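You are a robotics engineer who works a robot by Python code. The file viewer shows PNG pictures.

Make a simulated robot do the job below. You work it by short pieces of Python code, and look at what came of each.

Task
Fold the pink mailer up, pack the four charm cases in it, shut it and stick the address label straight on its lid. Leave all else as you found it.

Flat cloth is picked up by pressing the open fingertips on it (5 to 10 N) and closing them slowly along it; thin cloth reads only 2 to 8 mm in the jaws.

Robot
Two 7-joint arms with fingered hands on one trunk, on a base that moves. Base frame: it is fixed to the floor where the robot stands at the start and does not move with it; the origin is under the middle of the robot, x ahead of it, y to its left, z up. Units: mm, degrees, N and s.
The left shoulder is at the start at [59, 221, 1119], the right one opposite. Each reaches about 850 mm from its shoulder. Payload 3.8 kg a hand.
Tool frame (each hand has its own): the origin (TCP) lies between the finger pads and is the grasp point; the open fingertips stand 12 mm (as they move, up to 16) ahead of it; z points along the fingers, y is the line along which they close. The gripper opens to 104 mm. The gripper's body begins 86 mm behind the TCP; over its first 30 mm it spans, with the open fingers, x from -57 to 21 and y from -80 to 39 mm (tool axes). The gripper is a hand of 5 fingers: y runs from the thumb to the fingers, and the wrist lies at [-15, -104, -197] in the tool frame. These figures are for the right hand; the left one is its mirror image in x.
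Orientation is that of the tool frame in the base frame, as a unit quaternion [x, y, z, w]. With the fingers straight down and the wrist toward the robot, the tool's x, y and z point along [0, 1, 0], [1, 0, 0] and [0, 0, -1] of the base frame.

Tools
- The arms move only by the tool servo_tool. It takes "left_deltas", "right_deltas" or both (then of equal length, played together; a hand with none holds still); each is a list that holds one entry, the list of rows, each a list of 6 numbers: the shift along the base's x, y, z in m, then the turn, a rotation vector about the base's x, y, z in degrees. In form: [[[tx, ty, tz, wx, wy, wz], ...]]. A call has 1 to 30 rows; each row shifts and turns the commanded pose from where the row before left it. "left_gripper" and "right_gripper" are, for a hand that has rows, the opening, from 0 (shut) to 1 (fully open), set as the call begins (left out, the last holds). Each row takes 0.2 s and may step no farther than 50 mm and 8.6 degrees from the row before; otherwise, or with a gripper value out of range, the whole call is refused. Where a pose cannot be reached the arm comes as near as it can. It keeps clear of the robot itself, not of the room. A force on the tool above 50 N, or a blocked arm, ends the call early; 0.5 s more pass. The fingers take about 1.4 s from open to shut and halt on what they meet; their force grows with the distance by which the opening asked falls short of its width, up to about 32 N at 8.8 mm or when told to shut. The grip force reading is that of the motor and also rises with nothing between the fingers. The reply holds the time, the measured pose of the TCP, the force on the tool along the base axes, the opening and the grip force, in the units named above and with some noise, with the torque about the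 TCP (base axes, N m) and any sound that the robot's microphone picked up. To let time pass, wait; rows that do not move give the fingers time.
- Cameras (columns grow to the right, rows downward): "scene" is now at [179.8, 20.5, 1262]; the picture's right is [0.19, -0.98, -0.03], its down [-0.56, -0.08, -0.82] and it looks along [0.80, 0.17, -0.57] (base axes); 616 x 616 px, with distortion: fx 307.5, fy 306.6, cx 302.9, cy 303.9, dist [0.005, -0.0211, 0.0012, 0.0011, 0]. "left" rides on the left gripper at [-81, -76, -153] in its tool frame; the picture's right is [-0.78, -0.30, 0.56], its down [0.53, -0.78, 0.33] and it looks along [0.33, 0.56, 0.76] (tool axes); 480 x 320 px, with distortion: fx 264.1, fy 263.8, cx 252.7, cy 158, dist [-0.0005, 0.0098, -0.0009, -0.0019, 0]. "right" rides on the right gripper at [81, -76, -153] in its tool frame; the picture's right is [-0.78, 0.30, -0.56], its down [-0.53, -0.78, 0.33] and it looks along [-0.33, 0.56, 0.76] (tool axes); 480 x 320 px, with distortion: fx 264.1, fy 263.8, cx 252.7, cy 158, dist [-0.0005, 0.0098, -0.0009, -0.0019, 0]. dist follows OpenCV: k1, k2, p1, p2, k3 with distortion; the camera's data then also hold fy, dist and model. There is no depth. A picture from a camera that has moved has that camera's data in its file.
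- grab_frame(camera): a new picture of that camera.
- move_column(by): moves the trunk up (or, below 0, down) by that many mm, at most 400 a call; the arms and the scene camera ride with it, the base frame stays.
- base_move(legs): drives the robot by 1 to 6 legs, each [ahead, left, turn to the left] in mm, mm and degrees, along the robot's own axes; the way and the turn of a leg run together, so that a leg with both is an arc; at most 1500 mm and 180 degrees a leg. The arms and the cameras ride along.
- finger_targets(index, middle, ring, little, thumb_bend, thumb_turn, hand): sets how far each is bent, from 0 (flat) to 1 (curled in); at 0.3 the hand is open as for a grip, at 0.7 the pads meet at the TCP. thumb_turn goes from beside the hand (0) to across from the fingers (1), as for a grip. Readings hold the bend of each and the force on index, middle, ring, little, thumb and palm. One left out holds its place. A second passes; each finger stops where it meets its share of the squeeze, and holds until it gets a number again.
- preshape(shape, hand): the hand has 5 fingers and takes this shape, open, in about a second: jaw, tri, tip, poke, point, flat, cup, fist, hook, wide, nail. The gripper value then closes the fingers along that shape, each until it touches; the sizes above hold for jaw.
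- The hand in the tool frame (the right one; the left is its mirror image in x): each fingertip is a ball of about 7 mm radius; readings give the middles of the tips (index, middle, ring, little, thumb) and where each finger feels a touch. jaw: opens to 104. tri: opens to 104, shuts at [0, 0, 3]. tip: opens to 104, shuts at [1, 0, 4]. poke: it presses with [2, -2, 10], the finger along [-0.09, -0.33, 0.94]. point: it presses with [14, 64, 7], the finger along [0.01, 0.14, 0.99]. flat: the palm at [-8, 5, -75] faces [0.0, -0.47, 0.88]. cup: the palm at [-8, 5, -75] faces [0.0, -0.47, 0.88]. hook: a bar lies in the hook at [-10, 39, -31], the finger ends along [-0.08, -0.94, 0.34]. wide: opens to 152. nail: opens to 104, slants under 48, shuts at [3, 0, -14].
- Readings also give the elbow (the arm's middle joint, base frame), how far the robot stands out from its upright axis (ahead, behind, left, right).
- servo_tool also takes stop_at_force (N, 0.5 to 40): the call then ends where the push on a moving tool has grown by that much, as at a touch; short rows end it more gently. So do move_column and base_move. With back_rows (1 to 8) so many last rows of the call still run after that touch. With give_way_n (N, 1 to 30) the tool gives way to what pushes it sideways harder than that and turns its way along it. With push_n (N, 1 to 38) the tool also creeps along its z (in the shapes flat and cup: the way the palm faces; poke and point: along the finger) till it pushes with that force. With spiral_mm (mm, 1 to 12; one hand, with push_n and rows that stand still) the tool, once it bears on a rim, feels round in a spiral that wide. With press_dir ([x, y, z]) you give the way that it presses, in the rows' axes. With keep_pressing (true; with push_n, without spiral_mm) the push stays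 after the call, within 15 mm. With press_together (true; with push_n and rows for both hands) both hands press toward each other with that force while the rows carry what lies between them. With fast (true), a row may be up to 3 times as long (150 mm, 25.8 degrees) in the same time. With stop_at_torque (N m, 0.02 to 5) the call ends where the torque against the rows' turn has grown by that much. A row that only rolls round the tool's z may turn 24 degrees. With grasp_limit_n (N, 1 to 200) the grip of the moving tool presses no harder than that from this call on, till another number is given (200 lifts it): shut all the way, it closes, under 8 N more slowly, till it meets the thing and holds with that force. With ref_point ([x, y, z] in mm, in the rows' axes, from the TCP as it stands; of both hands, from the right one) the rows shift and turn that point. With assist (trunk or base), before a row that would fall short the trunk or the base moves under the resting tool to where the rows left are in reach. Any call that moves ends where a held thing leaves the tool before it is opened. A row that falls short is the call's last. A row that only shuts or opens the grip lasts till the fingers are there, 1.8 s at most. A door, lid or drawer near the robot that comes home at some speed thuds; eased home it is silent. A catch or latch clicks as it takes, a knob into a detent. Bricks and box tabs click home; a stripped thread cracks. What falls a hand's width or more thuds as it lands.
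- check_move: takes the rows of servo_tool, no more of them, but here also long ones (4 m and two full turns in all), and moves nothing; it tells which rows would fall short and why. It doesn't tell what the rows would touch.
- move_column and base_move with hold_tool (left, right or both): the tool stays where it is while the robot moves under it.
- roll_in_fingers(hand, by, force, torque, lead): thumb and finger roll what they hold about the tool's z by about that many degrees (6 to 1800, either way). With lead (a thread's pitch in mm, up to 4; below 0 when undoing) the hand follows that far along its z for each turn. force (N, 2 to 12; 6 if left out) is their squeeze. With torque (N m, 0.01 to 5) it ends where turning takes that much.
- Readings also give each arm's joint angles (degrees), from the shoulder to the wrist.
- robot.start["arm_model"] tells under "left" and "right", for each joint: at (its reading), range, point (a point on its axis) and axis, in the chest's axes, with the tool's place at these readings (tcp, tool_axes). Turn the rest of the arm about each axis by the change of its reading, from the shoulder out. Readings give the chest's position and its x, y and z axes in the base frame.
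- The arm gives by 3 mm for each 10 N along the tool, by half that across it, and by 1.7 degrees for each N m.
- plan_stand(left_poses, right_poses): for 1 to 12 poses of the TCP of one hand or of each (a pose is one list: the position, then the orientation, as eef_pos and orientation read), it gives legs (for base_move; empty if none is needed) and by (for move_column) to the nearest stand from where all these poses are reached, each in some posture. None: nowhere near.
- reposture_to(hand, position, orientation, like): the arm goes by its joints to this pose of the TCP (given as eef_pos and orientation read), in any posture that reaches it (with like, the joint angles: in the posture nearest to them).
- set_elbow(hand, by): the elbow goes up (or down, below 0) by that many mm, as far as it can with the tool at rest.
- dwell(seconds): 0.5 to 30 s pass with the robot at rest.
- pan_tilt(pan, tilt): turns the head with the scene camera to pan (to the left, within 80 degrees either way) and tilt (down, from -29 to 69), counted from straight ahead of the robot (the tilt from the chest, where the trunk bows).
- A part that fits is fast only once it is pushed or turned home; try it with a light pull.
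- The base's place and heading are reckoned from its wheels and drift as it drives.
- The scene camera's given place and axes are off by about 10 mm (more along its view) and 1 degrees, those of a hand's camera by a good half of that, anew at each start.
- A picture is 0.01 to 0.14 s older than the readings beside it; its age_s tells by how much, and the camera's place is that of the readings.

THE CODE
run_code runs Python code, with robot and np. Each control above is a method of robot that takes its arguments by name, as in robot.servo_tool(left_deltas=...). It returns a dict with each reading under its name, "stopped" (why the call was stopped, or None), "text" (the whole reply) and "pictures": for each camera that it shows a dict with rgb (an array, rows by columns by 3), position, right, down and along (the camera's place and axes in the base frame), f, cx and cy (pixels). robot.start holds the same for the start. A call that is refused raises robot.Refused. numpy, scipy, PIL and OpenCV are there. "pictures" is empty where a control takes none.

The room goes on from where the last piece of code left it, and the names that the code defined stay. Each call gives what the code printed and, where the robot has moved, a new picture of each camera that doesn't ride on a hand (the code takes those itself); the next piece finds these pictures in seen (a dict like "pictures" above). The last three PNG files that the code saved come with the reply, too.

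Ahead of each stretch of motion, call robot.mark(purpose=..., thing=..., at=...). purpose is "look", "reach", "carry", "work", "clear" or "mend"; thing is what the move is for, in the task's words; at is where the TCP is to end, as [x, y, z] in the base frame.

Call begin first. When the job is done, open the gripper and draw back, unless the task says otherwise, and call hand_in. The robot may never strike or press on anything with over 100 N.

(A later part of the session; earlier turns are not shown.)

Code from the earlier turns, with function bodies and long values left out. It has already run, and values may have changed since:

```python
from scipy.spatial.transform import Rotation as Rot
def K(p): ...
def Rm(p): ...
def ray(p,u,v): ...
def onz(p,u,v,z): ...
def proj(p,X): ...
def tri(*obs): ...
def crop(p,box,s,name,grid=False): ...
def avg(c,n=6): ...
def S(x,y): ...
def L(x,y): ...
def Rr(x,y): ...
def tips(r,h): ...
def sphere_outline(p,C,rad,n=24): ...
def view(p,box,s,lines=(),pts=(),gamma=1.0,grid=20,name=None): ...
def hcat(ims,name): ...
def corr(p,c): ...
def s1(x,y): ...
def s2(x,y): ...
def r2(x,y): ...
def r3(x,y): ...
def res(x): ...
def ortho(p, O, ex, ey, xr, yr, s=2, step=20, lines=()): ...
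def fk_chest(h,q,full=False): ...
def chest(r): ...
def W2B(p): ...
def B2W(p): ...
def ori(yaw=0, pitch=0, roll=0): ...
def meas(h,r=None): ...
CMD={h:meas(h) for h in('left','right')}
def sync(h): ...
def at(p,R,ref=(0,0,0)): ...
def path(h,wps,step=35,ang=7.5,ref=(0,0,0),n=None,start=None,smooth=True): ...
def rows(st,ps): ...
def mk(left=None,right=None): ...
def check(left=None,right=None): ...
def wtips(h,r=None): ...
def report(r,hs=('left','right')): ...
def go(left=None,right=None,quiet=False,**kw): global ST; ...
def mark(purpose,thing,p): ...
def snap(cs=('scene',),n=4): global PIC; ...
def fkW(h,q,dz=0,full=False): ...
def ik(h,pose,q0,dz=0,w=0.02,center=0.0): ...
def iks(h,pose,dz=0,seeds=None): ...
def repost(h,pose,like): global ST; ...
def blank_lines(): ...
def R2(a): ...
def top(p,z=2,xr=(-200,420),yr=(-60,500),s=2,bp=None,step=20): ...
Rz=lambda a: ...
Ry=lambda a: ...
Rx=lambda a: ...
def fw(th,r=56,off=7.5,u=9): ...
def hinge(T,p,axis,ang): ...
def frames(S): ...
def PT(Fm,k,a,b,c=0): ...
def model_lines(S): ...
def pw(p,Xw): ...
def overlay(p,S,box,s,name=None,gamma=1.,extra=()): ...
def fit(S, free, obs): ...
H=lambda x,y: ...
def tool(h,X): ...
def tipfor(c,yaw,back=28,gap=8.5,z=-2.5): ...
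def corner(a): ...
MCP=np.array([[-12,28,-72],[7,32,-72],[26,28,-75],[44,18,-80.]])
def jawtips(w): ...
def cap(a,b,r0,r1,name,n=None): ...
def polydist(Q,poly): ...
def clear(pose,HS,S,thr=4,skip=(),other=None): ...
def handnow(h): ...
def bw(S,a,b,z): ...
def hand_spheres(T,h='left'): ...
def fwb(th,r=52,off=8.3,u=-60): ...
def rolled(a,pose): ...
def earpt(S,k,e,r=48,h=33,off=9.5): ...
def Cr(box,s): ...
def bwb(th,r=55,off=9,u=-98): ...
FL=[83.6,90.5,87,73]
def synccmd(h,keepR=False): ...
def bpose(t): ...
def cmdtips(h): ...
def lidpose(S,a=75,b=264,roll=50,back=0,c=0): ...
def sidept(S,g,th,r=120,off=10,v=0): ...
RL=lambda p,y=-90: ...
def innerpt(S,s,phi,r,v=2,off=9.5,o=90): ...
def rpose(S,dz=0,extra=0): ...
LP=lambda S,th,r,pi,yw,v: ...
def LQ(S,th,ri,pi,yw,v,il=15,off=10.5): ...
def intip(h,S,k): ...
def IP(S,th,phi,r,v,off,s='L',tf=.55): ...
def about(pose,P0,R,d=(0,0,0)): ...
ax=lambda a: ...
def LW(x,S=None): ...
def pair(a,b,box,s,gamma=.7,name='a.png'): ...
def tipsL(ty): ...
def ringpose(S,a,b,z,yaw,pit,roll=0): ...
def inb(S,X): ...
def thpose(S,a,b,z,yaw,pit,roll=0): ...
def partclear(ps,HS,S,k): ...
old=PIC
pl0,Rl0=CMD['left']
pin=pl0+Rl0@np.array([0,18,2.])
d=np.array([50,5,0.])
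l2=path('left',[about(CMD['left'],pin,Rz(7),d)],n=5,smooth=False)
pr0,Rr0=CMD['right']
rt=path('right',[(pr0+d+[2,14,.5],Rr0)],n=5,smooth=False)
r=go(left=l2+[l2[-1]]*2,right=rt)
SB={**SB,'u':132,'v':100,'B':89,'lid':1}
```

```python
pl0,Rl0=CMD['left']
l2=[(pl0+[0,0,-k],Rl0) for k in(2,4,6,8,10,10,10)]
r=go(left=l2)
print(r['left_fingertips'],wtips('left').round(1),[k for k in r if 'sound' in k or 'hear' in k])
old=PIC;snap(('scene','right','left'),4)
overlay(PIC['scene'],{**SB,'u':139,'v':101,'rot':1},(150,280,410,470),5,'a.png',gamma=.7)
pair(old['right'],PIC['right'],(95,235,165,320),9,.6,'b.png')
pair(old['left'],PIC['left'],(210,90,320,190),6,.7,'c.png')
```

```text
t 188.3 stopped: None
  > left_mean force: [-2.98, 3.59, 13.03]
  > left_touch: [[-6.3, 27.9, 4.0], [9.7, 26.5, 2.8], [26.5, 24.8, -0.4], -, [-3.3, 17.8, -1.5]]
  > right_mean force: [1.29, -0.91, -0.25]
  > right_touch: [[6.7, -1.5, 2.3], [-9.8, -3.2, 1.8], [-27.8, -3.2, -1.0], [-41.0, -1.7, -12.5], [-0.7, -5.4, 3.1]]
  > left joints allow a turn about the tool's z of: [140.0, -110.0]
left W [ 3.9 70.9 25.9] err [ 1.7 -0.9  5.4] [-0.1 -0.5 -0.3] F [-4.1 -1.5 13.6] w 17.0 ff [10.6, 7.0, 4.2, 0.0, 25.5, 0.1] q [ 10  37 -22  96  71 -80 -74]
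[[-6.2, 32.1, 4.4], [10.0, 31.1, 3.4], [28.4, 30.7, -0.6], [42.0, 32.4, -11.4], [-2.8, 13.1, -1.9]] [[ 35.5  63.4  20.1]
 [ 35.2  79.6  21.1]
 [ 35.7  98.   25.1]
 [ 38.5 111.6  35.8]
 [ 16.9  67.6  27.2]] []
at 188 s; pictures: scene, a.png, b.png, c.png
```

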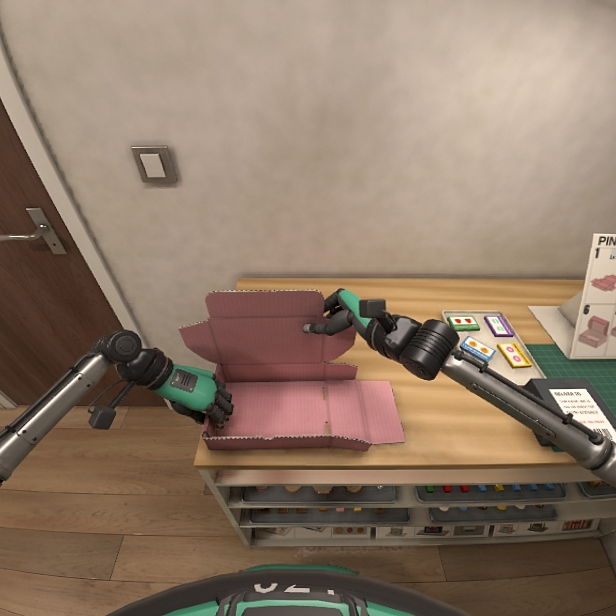

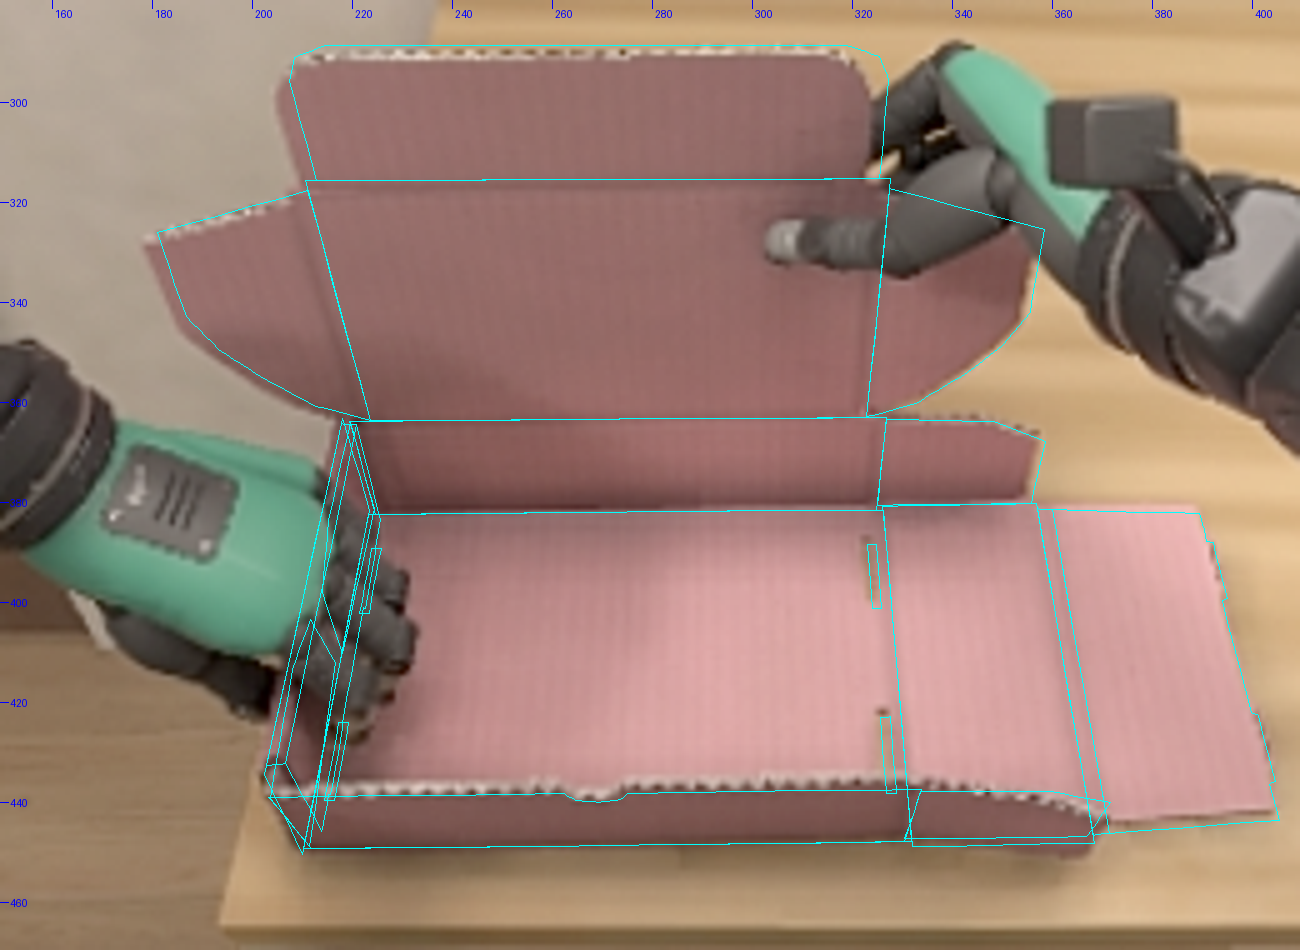

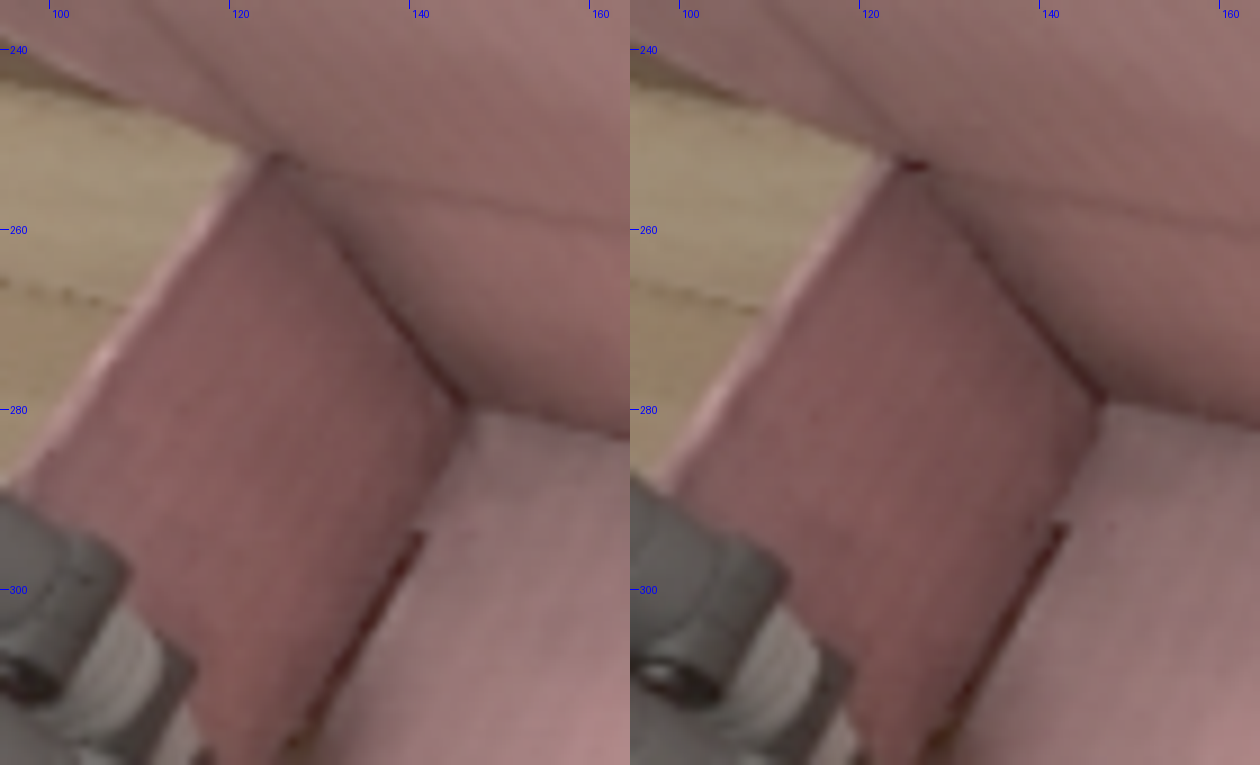

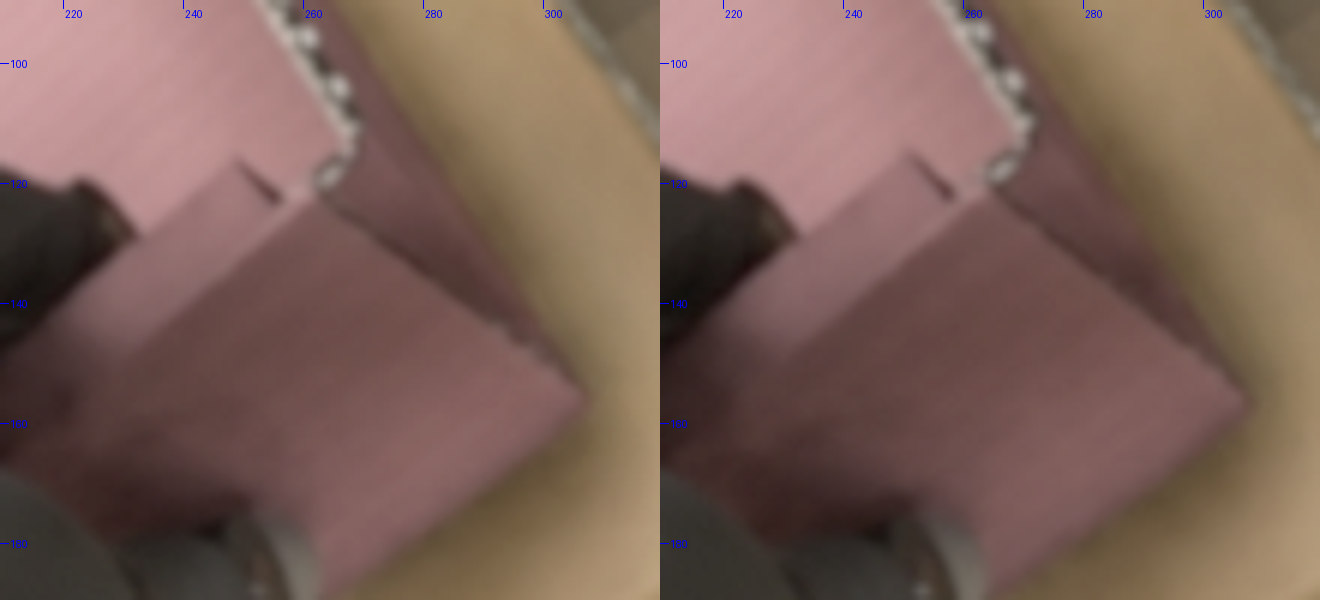

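```python
pl0,Rl0=CMD['left']
l2=[(pl0+[-k/6,0,-k],Rl0) for k in(2,4,6,7,7,7)]
r=go(left=l2)
print(r['left_fingertips'],wtips('left').round(1),[k for k in r if 'sound' in k or 'hear' in k])
old=PIC;snap(('scene','right','left'),4)
pair(old['right'],PIC['right'],(95,235,165,320),9,.6,'b.png')
pair(old['left'],PIC['left'],(210,90,320,190),6,.7,'c.png')
```

```text
t 189.6 stopped: None
  > left_mean force: [-5.02, 3.9, 23.64]
  > left_touch: [[-5.8, 27.7, 4.7], [10.7, 27.4, 2.8], [27.6, 25.1, -1.0], -, [-3.1, 17.6, -1.2]]
  > right_mean force: [1.03, -0.1, -0.9]
  > right_touch: [[7.6, -1.1, 3.0], [-10.9, -3.1, 1.9], [-26.9, -3.1, -1.2], [-41.1, -1.7, -12.0], [0.2, -5.5, 3.2]]
  > left joints allow a turn about the tool's z of: [140.0, -110.0]
left W [ 1.3 71.9 24.3] err [ 0.3  0.  10.8] [ 0.2 -1.1 -0.4] F [-3.6 -5.3 23.3] w 17.0 ff [13.4, 8.0, 4.7, 0.1, 30.5, 0.0] q [ 10  37 -22  95  71 -79 -75]
[[-6.2, 32.1, 4.4], [10.6, 31.2, 3.5], [28.4, 30.7, -0.6], [42.0, 32.4, -11.4], [-2.9, 14.4, -2.4]] [[ 32.9  64.3  18.8]
 [ 32.8  81.1  19.8]
 [ 33.2  98.9  24. ]
 [ 35.8 112.4  34.7]
 [ 15.6  68.3  26.2]] []
at 190 s; pictures: scene, b.png, c.png
```

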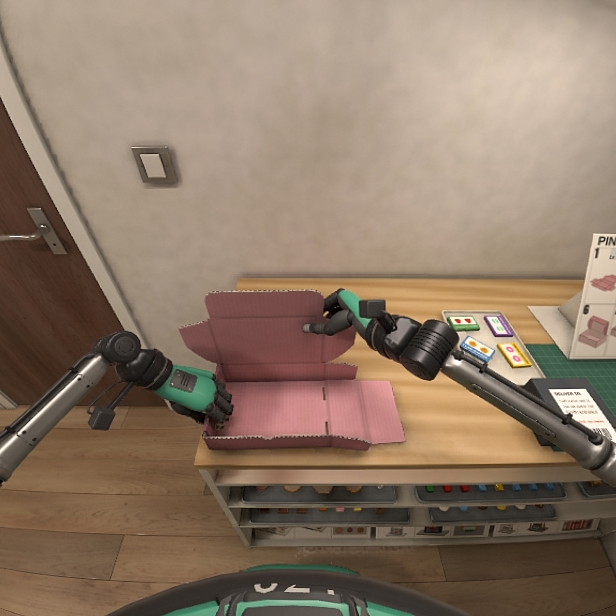

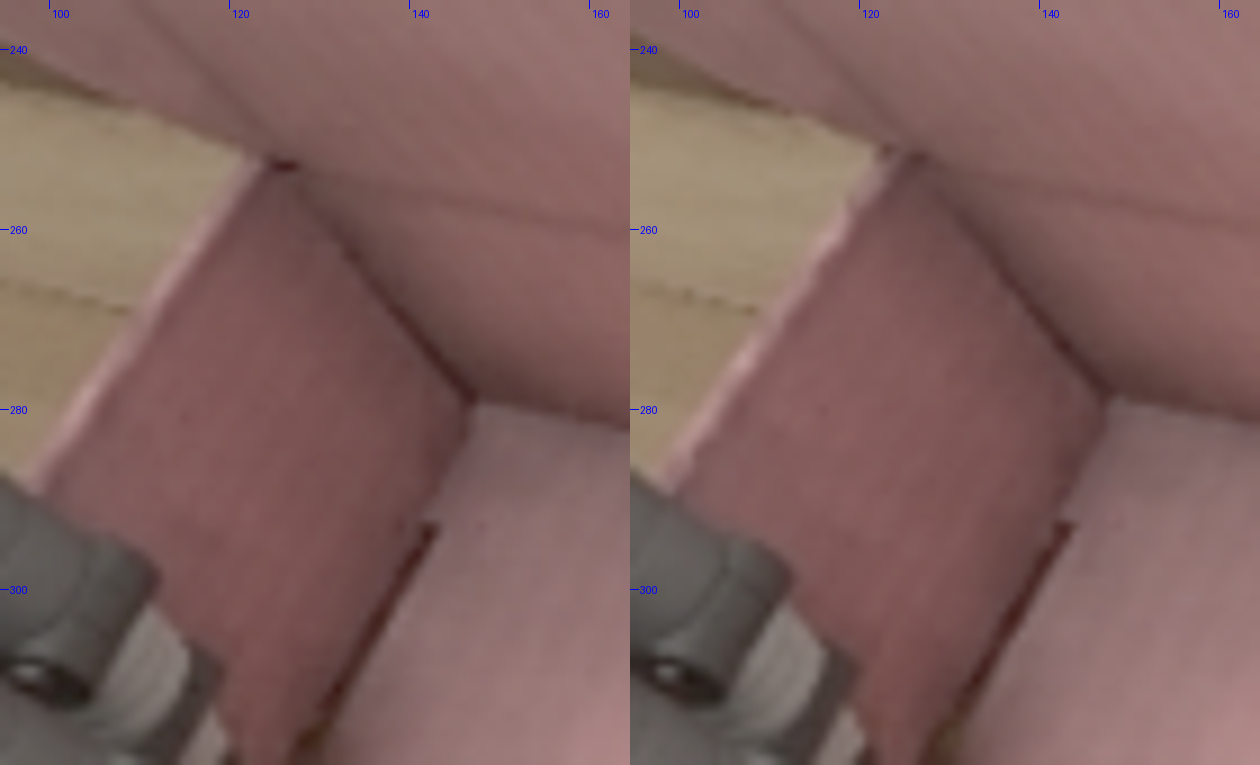

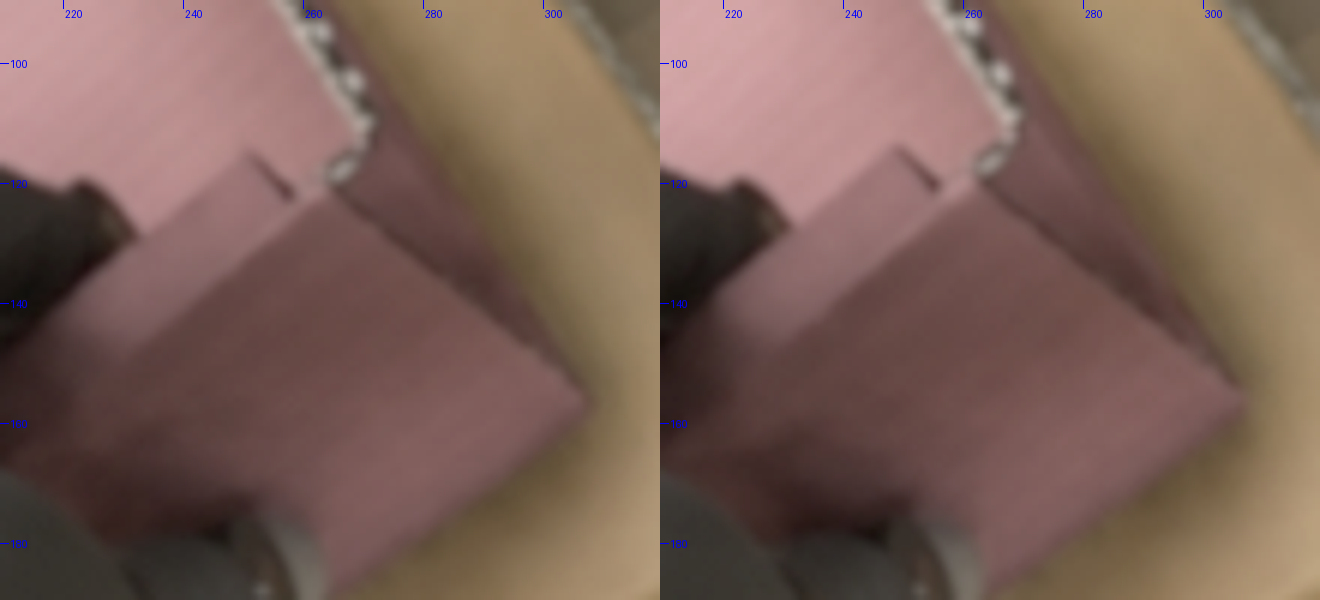

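```python
print(MCP,FL)
P,rr,nm=handnow('left');pL,RLm=meas('left');X=pL+P@RLm.T
sel=[i for i in range(len(nm)) if nm[i].startswith('index')]
print(P[sel].round())
view(PIC['scene'],(160,360,250,450),11,pts=pw(PIC['scene'],X[sel]),name='a.png',gamma=.6,grid=10)
view(PIC['left'],(140,90,290,240),7,pts=pw(PIC['left'],X[sel]),name='b.png',gamma=.5,grid=10)
sel=[i for i in range(len(nm)) if nm[i].startswith(('little','ring'))]
view(PIC['right'],(0,230,160,320),7,pts=pw(PIC['right'],X[sel]),name='c.png',gamma=.6,grid=10)
```

```text
[[-12.  28. -72.]
 [  7.  32. -72.]
 [ 26.  28. -75.]
 [ 44.  18. -80.]] [83.6, 90.5, 87, 73]
[[-12.  28. -72.]
 [-12.  30. -66.]
 [-11.  33. -61.]
 [-11.  35. -55.]
 [-10.  37. -50.]
 [-10.  40. -44.]
 [ -9.  42. -39.]
 [ -9.  44. -33.]
 [ -9.  44. -33.]
 [ -8.  43. -26.]
 [ -8.  42. -19.]
 [ -7.  41. -11.]
 [ -7.  41. -11.]
 [ -7.  38.  -6.]
 [ -7.  35.  -1.]
 [ -6.  32.   4.]]
at 190 s; pictures: a.png, b.png, c.png
```

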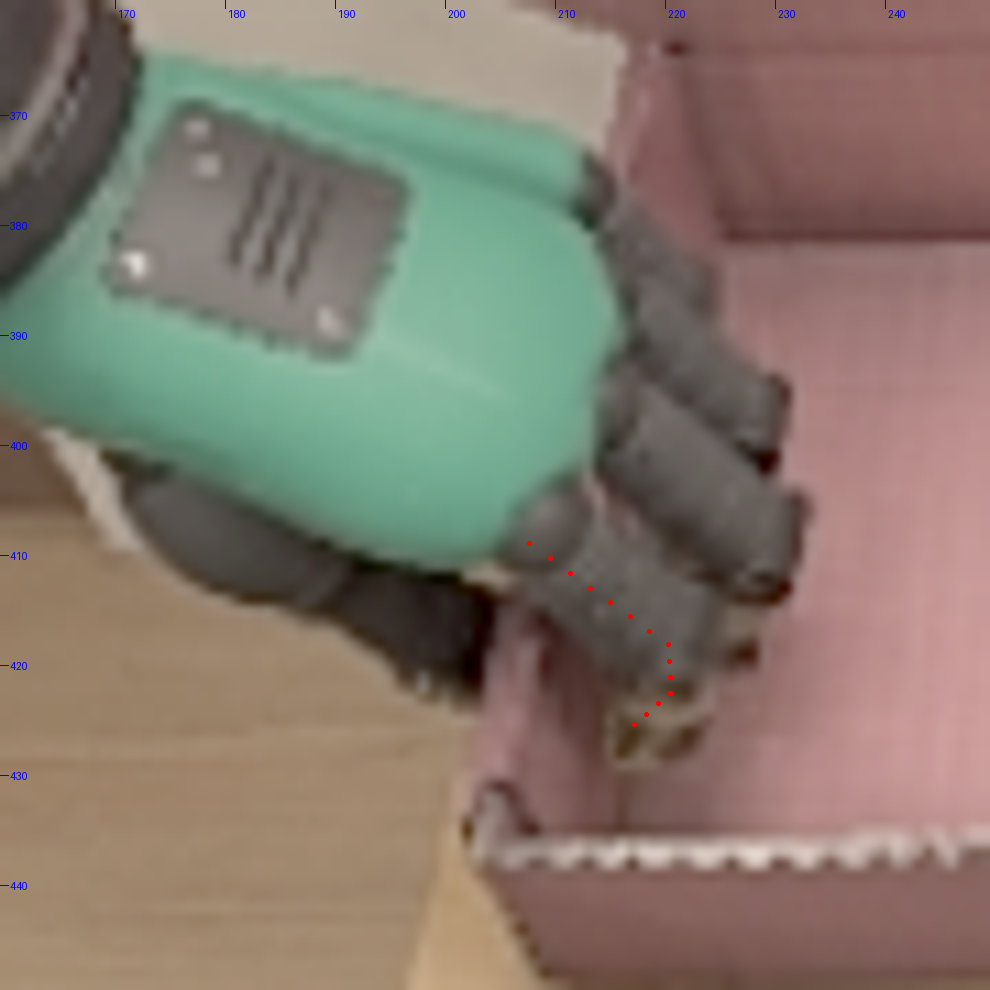

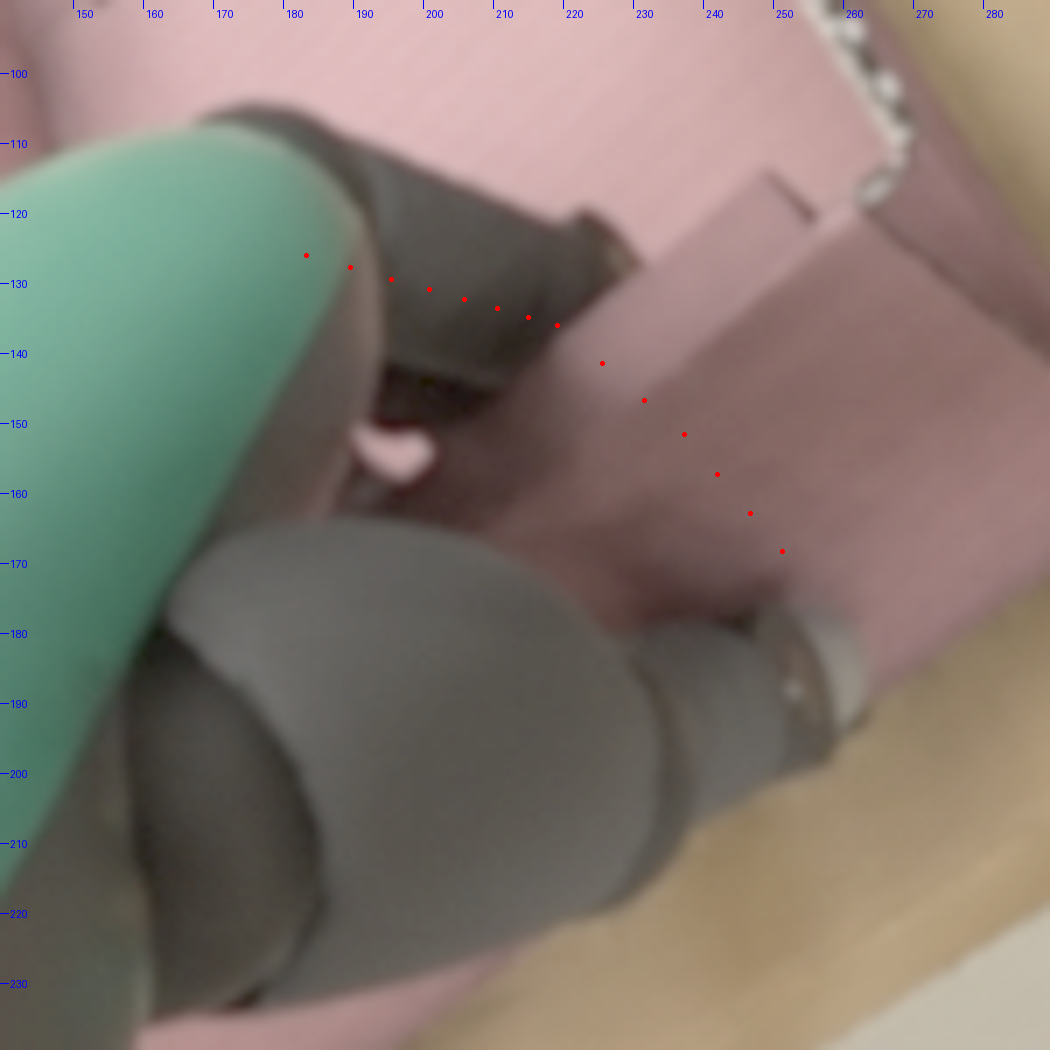

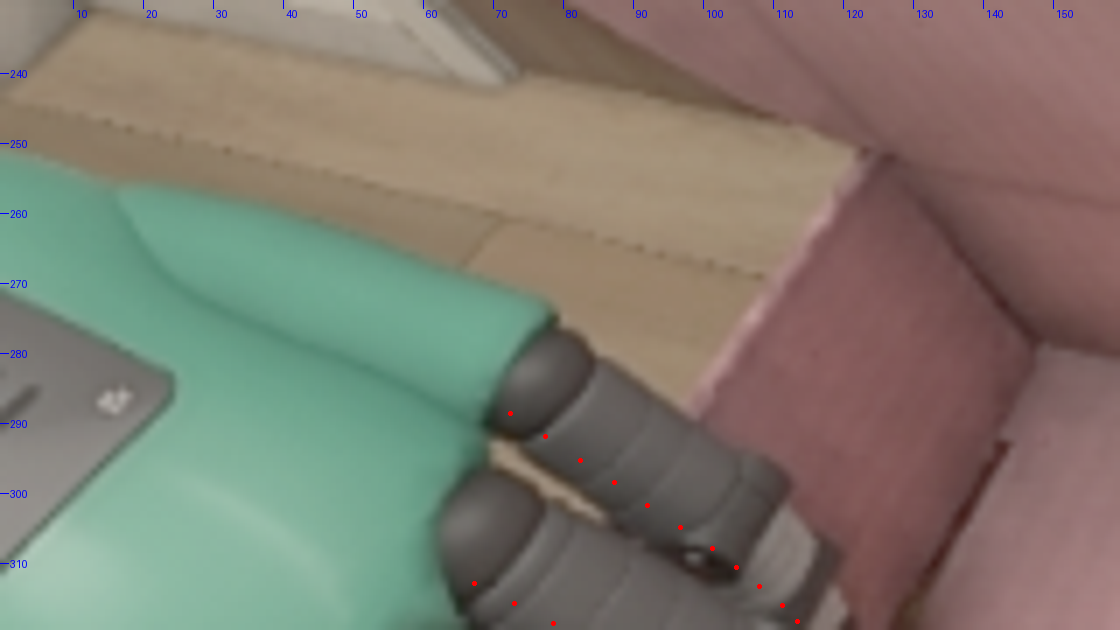

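```python
pl0,Rl0=CMD['left']
l2=[(pl0+[k/14,0,k],Rl0) for k in(5,10,14)]
r=go(left=l2,left_gripper=0,grasp_limit_n=8)
r=robot.finger_targets(hand='left',ring=.12,little=.1);ST=r;report(r);print(r['left_bend'],r['left_fingertips'],r['left_grasp_force'])
snap(('scene','right','left'),4)
SB={**SB,'u':137.5,'v':101.5,'rot':1.2}
print(intip('left',SB,'floor'))
overlay(PIC['scene'],SB,(150,280,410,470),5,'a.png',gamma=.7)
view(PIC['right'],(0,200,200,320),6,name='b.png',gamma=.6,grid=10)
```

```text
t 190.7 stopped: None
  > left_touch: [[-6.3, 25.6, 4.9], [11.2, 26.4, 4.1], [27.5, 25.3, 0.9], -, [-2.6, 15.8, -1.4]]
  > right_touch: [[8.1, -0.5, 3.9], [-9.8, -2.8, 2.4], [-26.9, -3.6, -1.6], [-40.5, -4.2, -13.8], [1.1, -5.5, 3.1]]
  > left joints allow a turn about the tool's z of: [140.0, -110.0]
left W [ 3.3 71.2 27.2] err [ 1.3 -0.6 -0.3] [-0.2  0.1  0.2] F [-1.8  0.1  0.6] w 16.7 ff [1.5, 1.1, 1.4, 0.0, 5.1, 0.1] q [ 10  37 -23  97  70 -80 -72]
t 191.8 stopped: None
  > left_mean force: [0.17, 0.91, 1.12]
  > left_touch: [[-5.6, 27.1, 5.2], [10.6, 26.2, 4.4], -, -, [-2.0, 16.2, -1.4]]
  > right_mean force: [0.36, -1.51, 1.3]
  > right_touch: [[7.6, -0.8, 4.5], [-9.7, -3.5, 2.2], [-27.0, -4.5, -1.7], [-40.1, -3.6, -13.5], [1.6, -5.0, 3.3]]
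left W [ 3.2 70.9 27.3] err [ 1.2 -0.9 -0.2] [-0.3  0.1  0.2] F [-0.6  0.3  0.2] w 8.1 ff [1.6, 1.5, 0.0, 0.1, 4.0, 0.0] q [ 10  37 -23  97  70 -80 -72]
right W [209.5 178.6 193.1] err [1.  0.4 0.7] [0.3 0.2 0.3] F [ 1.6 -0.5  0.9] w 0.0 ff [10.7, 3.3, 4.0, 1.0, 19.1, 0.0] q [ 23  44 -47 113  26 -29  77]
[0.5, 0.51, 0.4, 0.43, 0.74, 1.0] [[-6.2, 32.1, 4.4], [10.8, 32.0, 4.2], [28.2, 47.4, 1.0], [43.0, 46.2, -15.4], [-2.0, 10.5, 0.0]] 3.8
[[-103.6  -35.7   19.2]
 [-102.8  -18.7   19.3]
 [ -86.3   -2.2   21.6]
 [ -85.9   12.7   38. ]
 [-124.7  -30.3   24.6]]
at 192 s; pictures: scene, a.png, b.png
```

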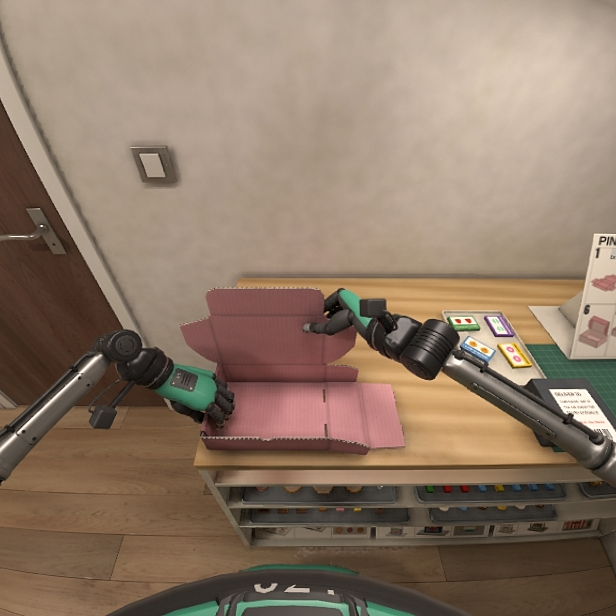

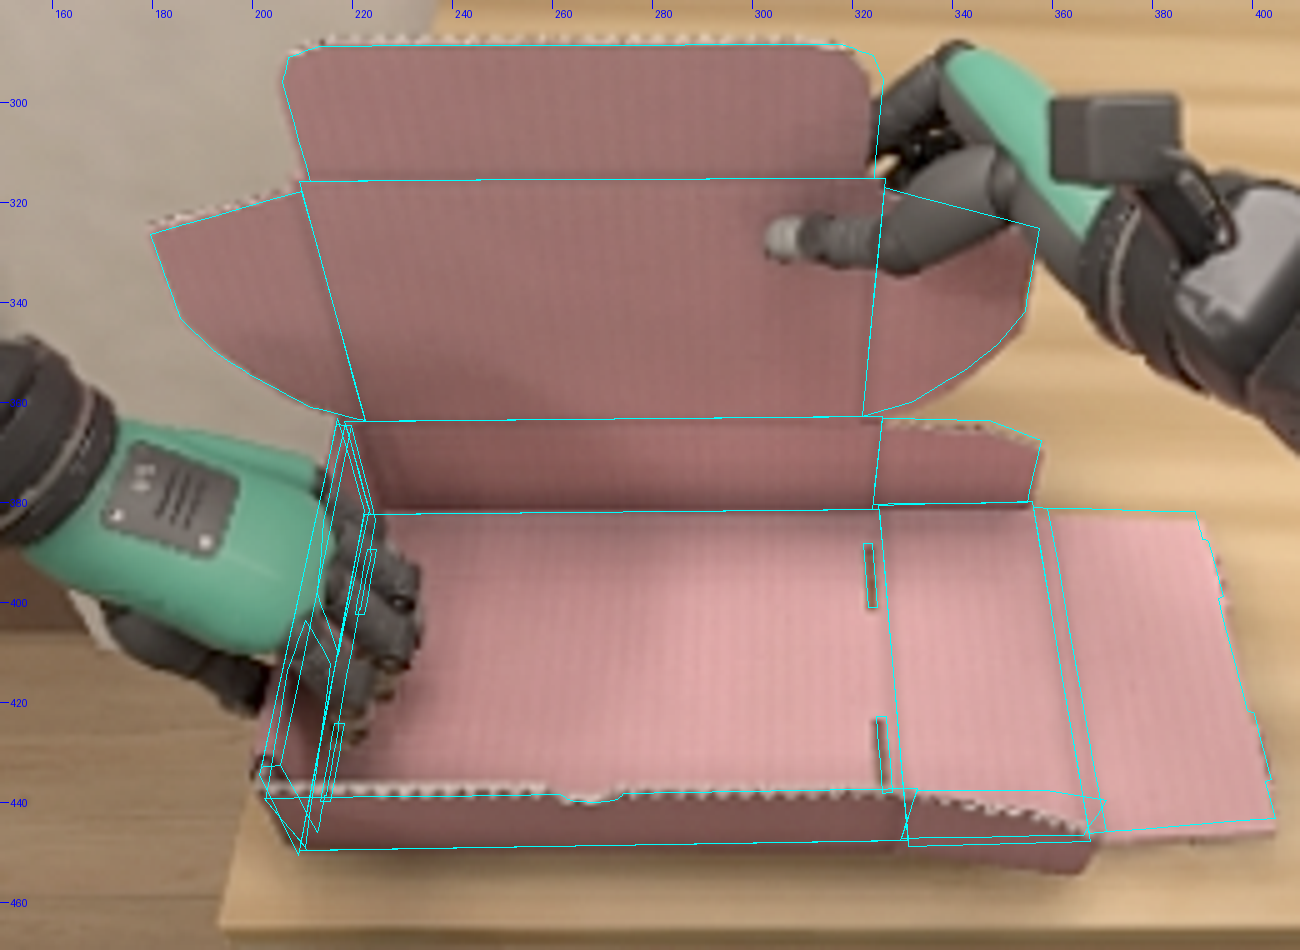

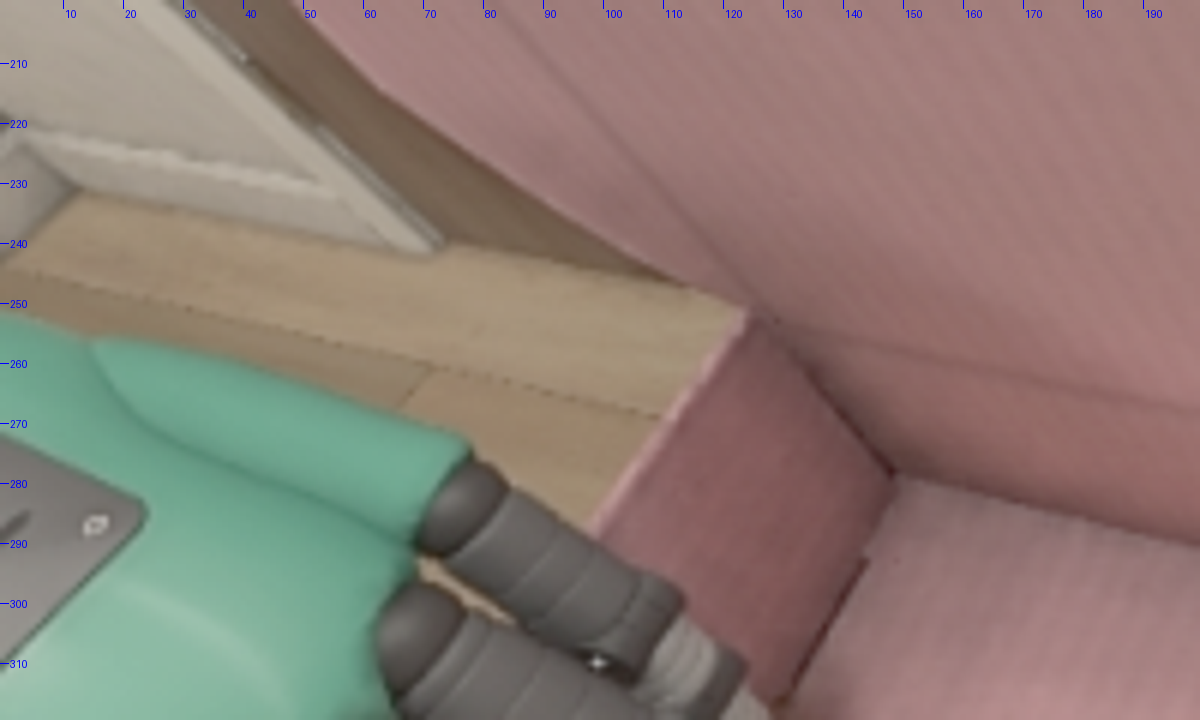

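```python
r=robot.dwell(seconds=2);ST=r;report(r);print(r['left_bend'],r['left_fingertips'],r['left_grasp_force'])
```

```text
t 193.8 stopped: None
  > left_mean force: [0.16, 1.06, 0.93]
  > left_touch: [[-6.0, 26.5, 5.2], [11.0, 26.1, 4.0], -, -, [-1.5, 16.1, -0.4]]
  > right_mean force: [0.44, -1.12, 0.76]
  > right_touch: [[8.1, -1.1, 3.4], [-10.6, -1.8, 1.8], [-26.2, -3.9, -1.9], [-41.6, -4.2, -13.1], [2.6, -4.1, 2.7]]
left W [ 3.1 70.9 27.2] err [ 1.1 -0.9 -0.3] [-0.2  0.1  0.2] F [-1.2  0.8 -0.3] w 8.2 ff [1.4, 1.6, 0.0, 0.0, 4.0, 0.0] q [ 10  37 -23  97  70 -80 -72]
right W [209.1 178.9 192.8] err [0.6 0.7 0.4] [ 0.3 -0.1  0.2] F [1.7 0.6 0.6] w 0.0 ff [8.3, 4.3, 4.2, 0.5, 17.0, 0.0] q [ 23  43 -47 113  26 -30  77]
[0.5, 0.51, 0.38, 0.43, 0.74, 1.0] [[-6.2, 32.1, 4.4], [10.8, 32.0, 4.2], [28.7, 49.1, 0.8], [43.0, 46.8, -15.4], [-2.0, 10.5, 0.0]] 3.3
at 194 s; pictures: scene
```

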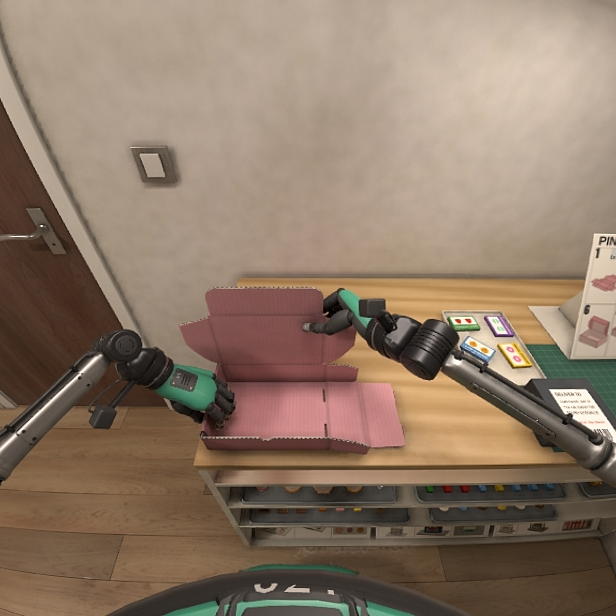

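```python
r=robot.finger_targets(hand='left',index=.52,middle=.53,ring=.1,little=.1,thumb_bend=.75);ST=r;print(r['left_bend'],r['left_finger forces'])
pl0,Rl0=CMD['left'];pin=pl0+Rl0@np.array([5,22,3.]);axu=lambda a:Rz(SB['rot'])@Rx(a)@Rz(-SB['rot'])
L0=CMD['left']
l2=[about(L0,pin,axu(-a),(0,0,a/8)) for a in(3,6,8,8,8)]
r=go(left=l2,grasp_limit_n=200)
print(r['left_bend'],r['left_fingertips'],r['left_grasp_force']);print(intip('left',SB,'floor'))
snap(('right',),4)
view(PIC['right'],(0,200,200,320),6,name='b.png',gamma=.6,grid=10)
```

```text
[0.51, 0.52, 0.26, 0.27, 0.78, 1.0] [0.4, 0.7, 0.0, 0.1, 0.0, 0.1]
t 196.6 stopped: None
  > left_mean force: [-0.84, 1.52, -0.03]
  > left_touch: [-, [14.3, 24.9, 5.6], -, -, [-1.7, 8.0, -0.7]]
  > right_mean force: [0.92, -1.83, 1.04]
  > right_touch: [[12.6, -1.4, 3.0], [-10.3, -4.8, 1.7], [-26.0, -4.6, -3.3], -, [3.1, -7.0, 3.1]]
  > left joints allow a turn about the tool's z of: [130.0, -160.0]
left W [ 2.3 71.3 28.8] err [ 0.3 -1.1 -0.2] [-0.  0.  0.] F [ 0.8  0.6 -0.1] w 15.2 ff [0.1, 1.5, 0.1, 0.1, 0.8, 0.0] q [ 16  35 -25  89  73 -87 -71]
[0.52, 0.52, 0.1, 0.1, 0.76, 1.0] [[-5.6, 30.7, 4.2], [14.4, 29.8, 5.4], [30.6, 86.1, -13.3], [50.6, 70.7, -30.1], [-1.9, 1.2, 0.0]] 1.4
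[[-105.8  -35.4   22. ]
 [-105.6  -15.7   18.1]
 [ -47.7   -0.7   32.1]
 [ -61.1   22.4   46.6]
 [-134.8  -29.3   26.8]]
at 197 s; pictures: scene, b.png
```

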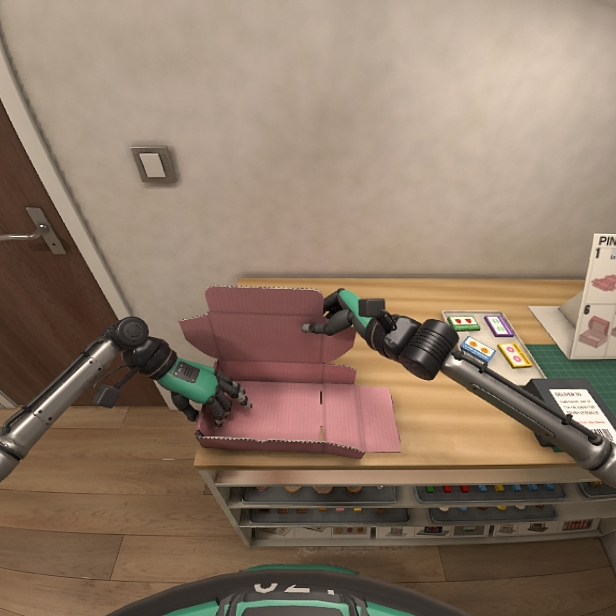

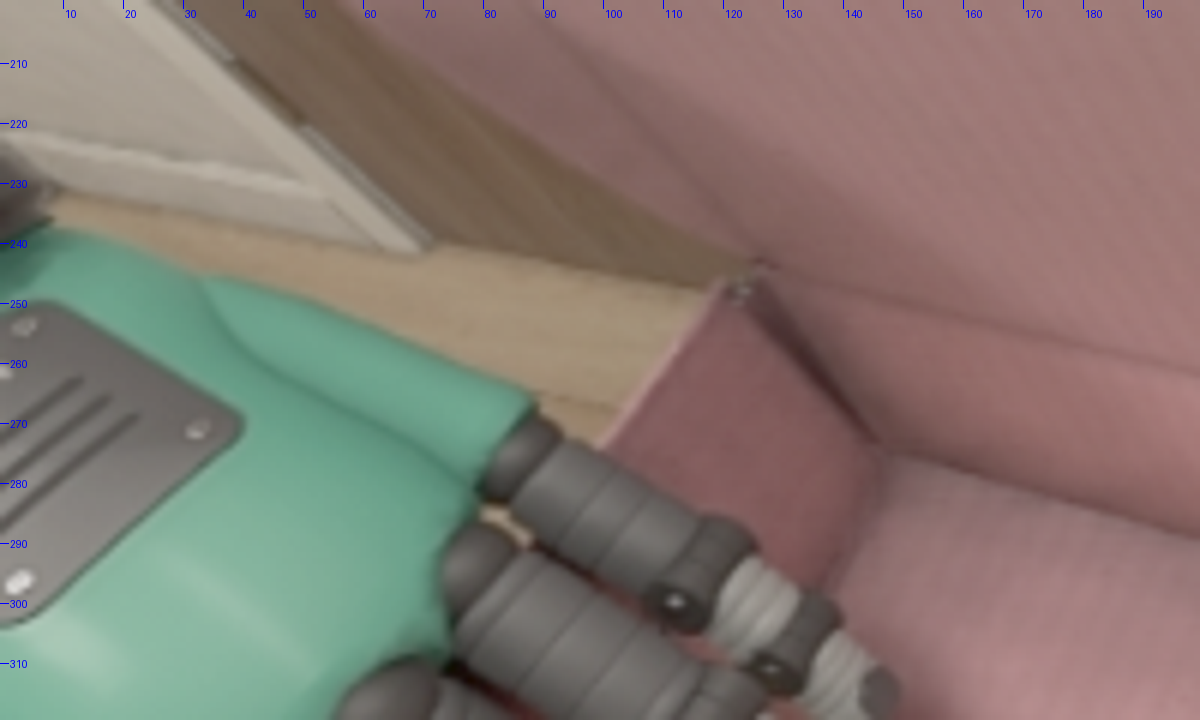

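```python
r=robot.finger_targets(hand='left',thumb_bend=.82);ST=r;report(r,['left']);print(r['left_bend'],r['left_fingertips'])
L0=CMD['left'];pin=L0[0]+L0[1]@np.array([14,22,5.])
l2=[about(L0,pin,axu(-a),(0,0,0)) for a in np.arange(2.5,23,2.5)]
print(clear(l2[-1],handnow('left'),SB,thr=6))
r=go(left=l2,stop_at_force=12)
print(r['left_bend'],r['left_fingertips'],r['left_grasp_force']);print(intip('left',SB,'floor'))
print('rolled',np.degrees(Rot.from_matrix(meas('left')[1]@L0[1].T).as_rotvec()).round(1))
snap(('scene','right','left'),4)
overlay(PIC['scene'],SB,(150,280,410,470),5,'a.png',gamma=.7)
view(PIC['right'],(0,200,200,320),6,name='b.png',gamma=.6,grid=10)
```

```text
t 198.2 stopped: None
  > left_mean force: [-1.08, 1.77, -0.1]
  > left_touch: [[-6.1, 24.6, 4.2], [10.6, 24.6, 4.9], -, -, [-4.8, 14.0, -4.1]]
  > right_mean force: [1.22, -1.77, 1.08]
  > right_touch: [[4.9, -0.9, 3.4], [-11.3, -2.3, 1.6], [-26.7, -4.1, -2.3], -, [0.6, -5.0, 2.8]]
left W [ 1.6 71.5 27.9] err [-0.5 -0.9 -1.1] [-0.2  0.1  0. ] F [-3.7 -0.  -0.2] w 8.6 ff [0.8, 1.9, 0.1, 0.0, 5.2, 0.0] q [ 16  35 -25  89  73 -87 -71]
[0.51, 0.52, 0.1, 0.1, 0.81, 1.0] [[-6.0, 30.8, 3.5], [10.9, 31.4, 3.8], [30.6, 86.1, -13.3], [50.6, 70.7, -30.1], [-4.5, 10.1, -4.5]]
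{'eFL': ('indextip', -0.6), 'eBL': ('little', -1.1), 'oL': ('palm', -3.8), 'tL': ('little', -5.6), 'iL': ('little', -5.6), 'dL': ('wrist', -9.2)}
t 200.5 stopped: None
  > left_touch: [-, [9.4, 24.3, 3.0], -, [49.3, 17.5, -75.1], [-5.3, 14.9, -4.5]]
  > right_touch: [[8.1, -1.4, 3.8], [-11.0, -3.4, 1.6], [-26.4, -3.9, -1.8], [-42.2, -4.3, -13.2], [0.2, -5.1, 2.5]]
  > left joints allow a turn about the tool's z of: [40.0, -140.0]
left W [ 2.7 76.  34.7] err [ 0.8 -0.3  1.8] [ 1.4 -0.2 -0.7] F [-0.9 -3.5  6.1] w 8.6 ff [0.2, 1.9, 0.0, 9.0, 6.6, 1.7] q [  32   26  -30   64   77 -102  -69]
[0.51, 0.53, 0.1, 0.17, 0.81, 1.0] [[-7.2, 31.1, 2.9], [10.3, 30.2, 2.7], [30.6, 86.1, -13.3], [47.5, 66.4, -25.4], [-6.5, 8.4, -4.5]] 9.1
[[-105.1  -33.1   33.2]
 [-104.7  -17.6   24.9]
 [ -46.8    2.9   28.5]
 [ -64.6   25.2   31.1]
 [-127.3  -26.9   39.5]]
rolled [-21.1  -0.5  -0.8]
at 200 s; pictures: scene, a.png, b.png
```

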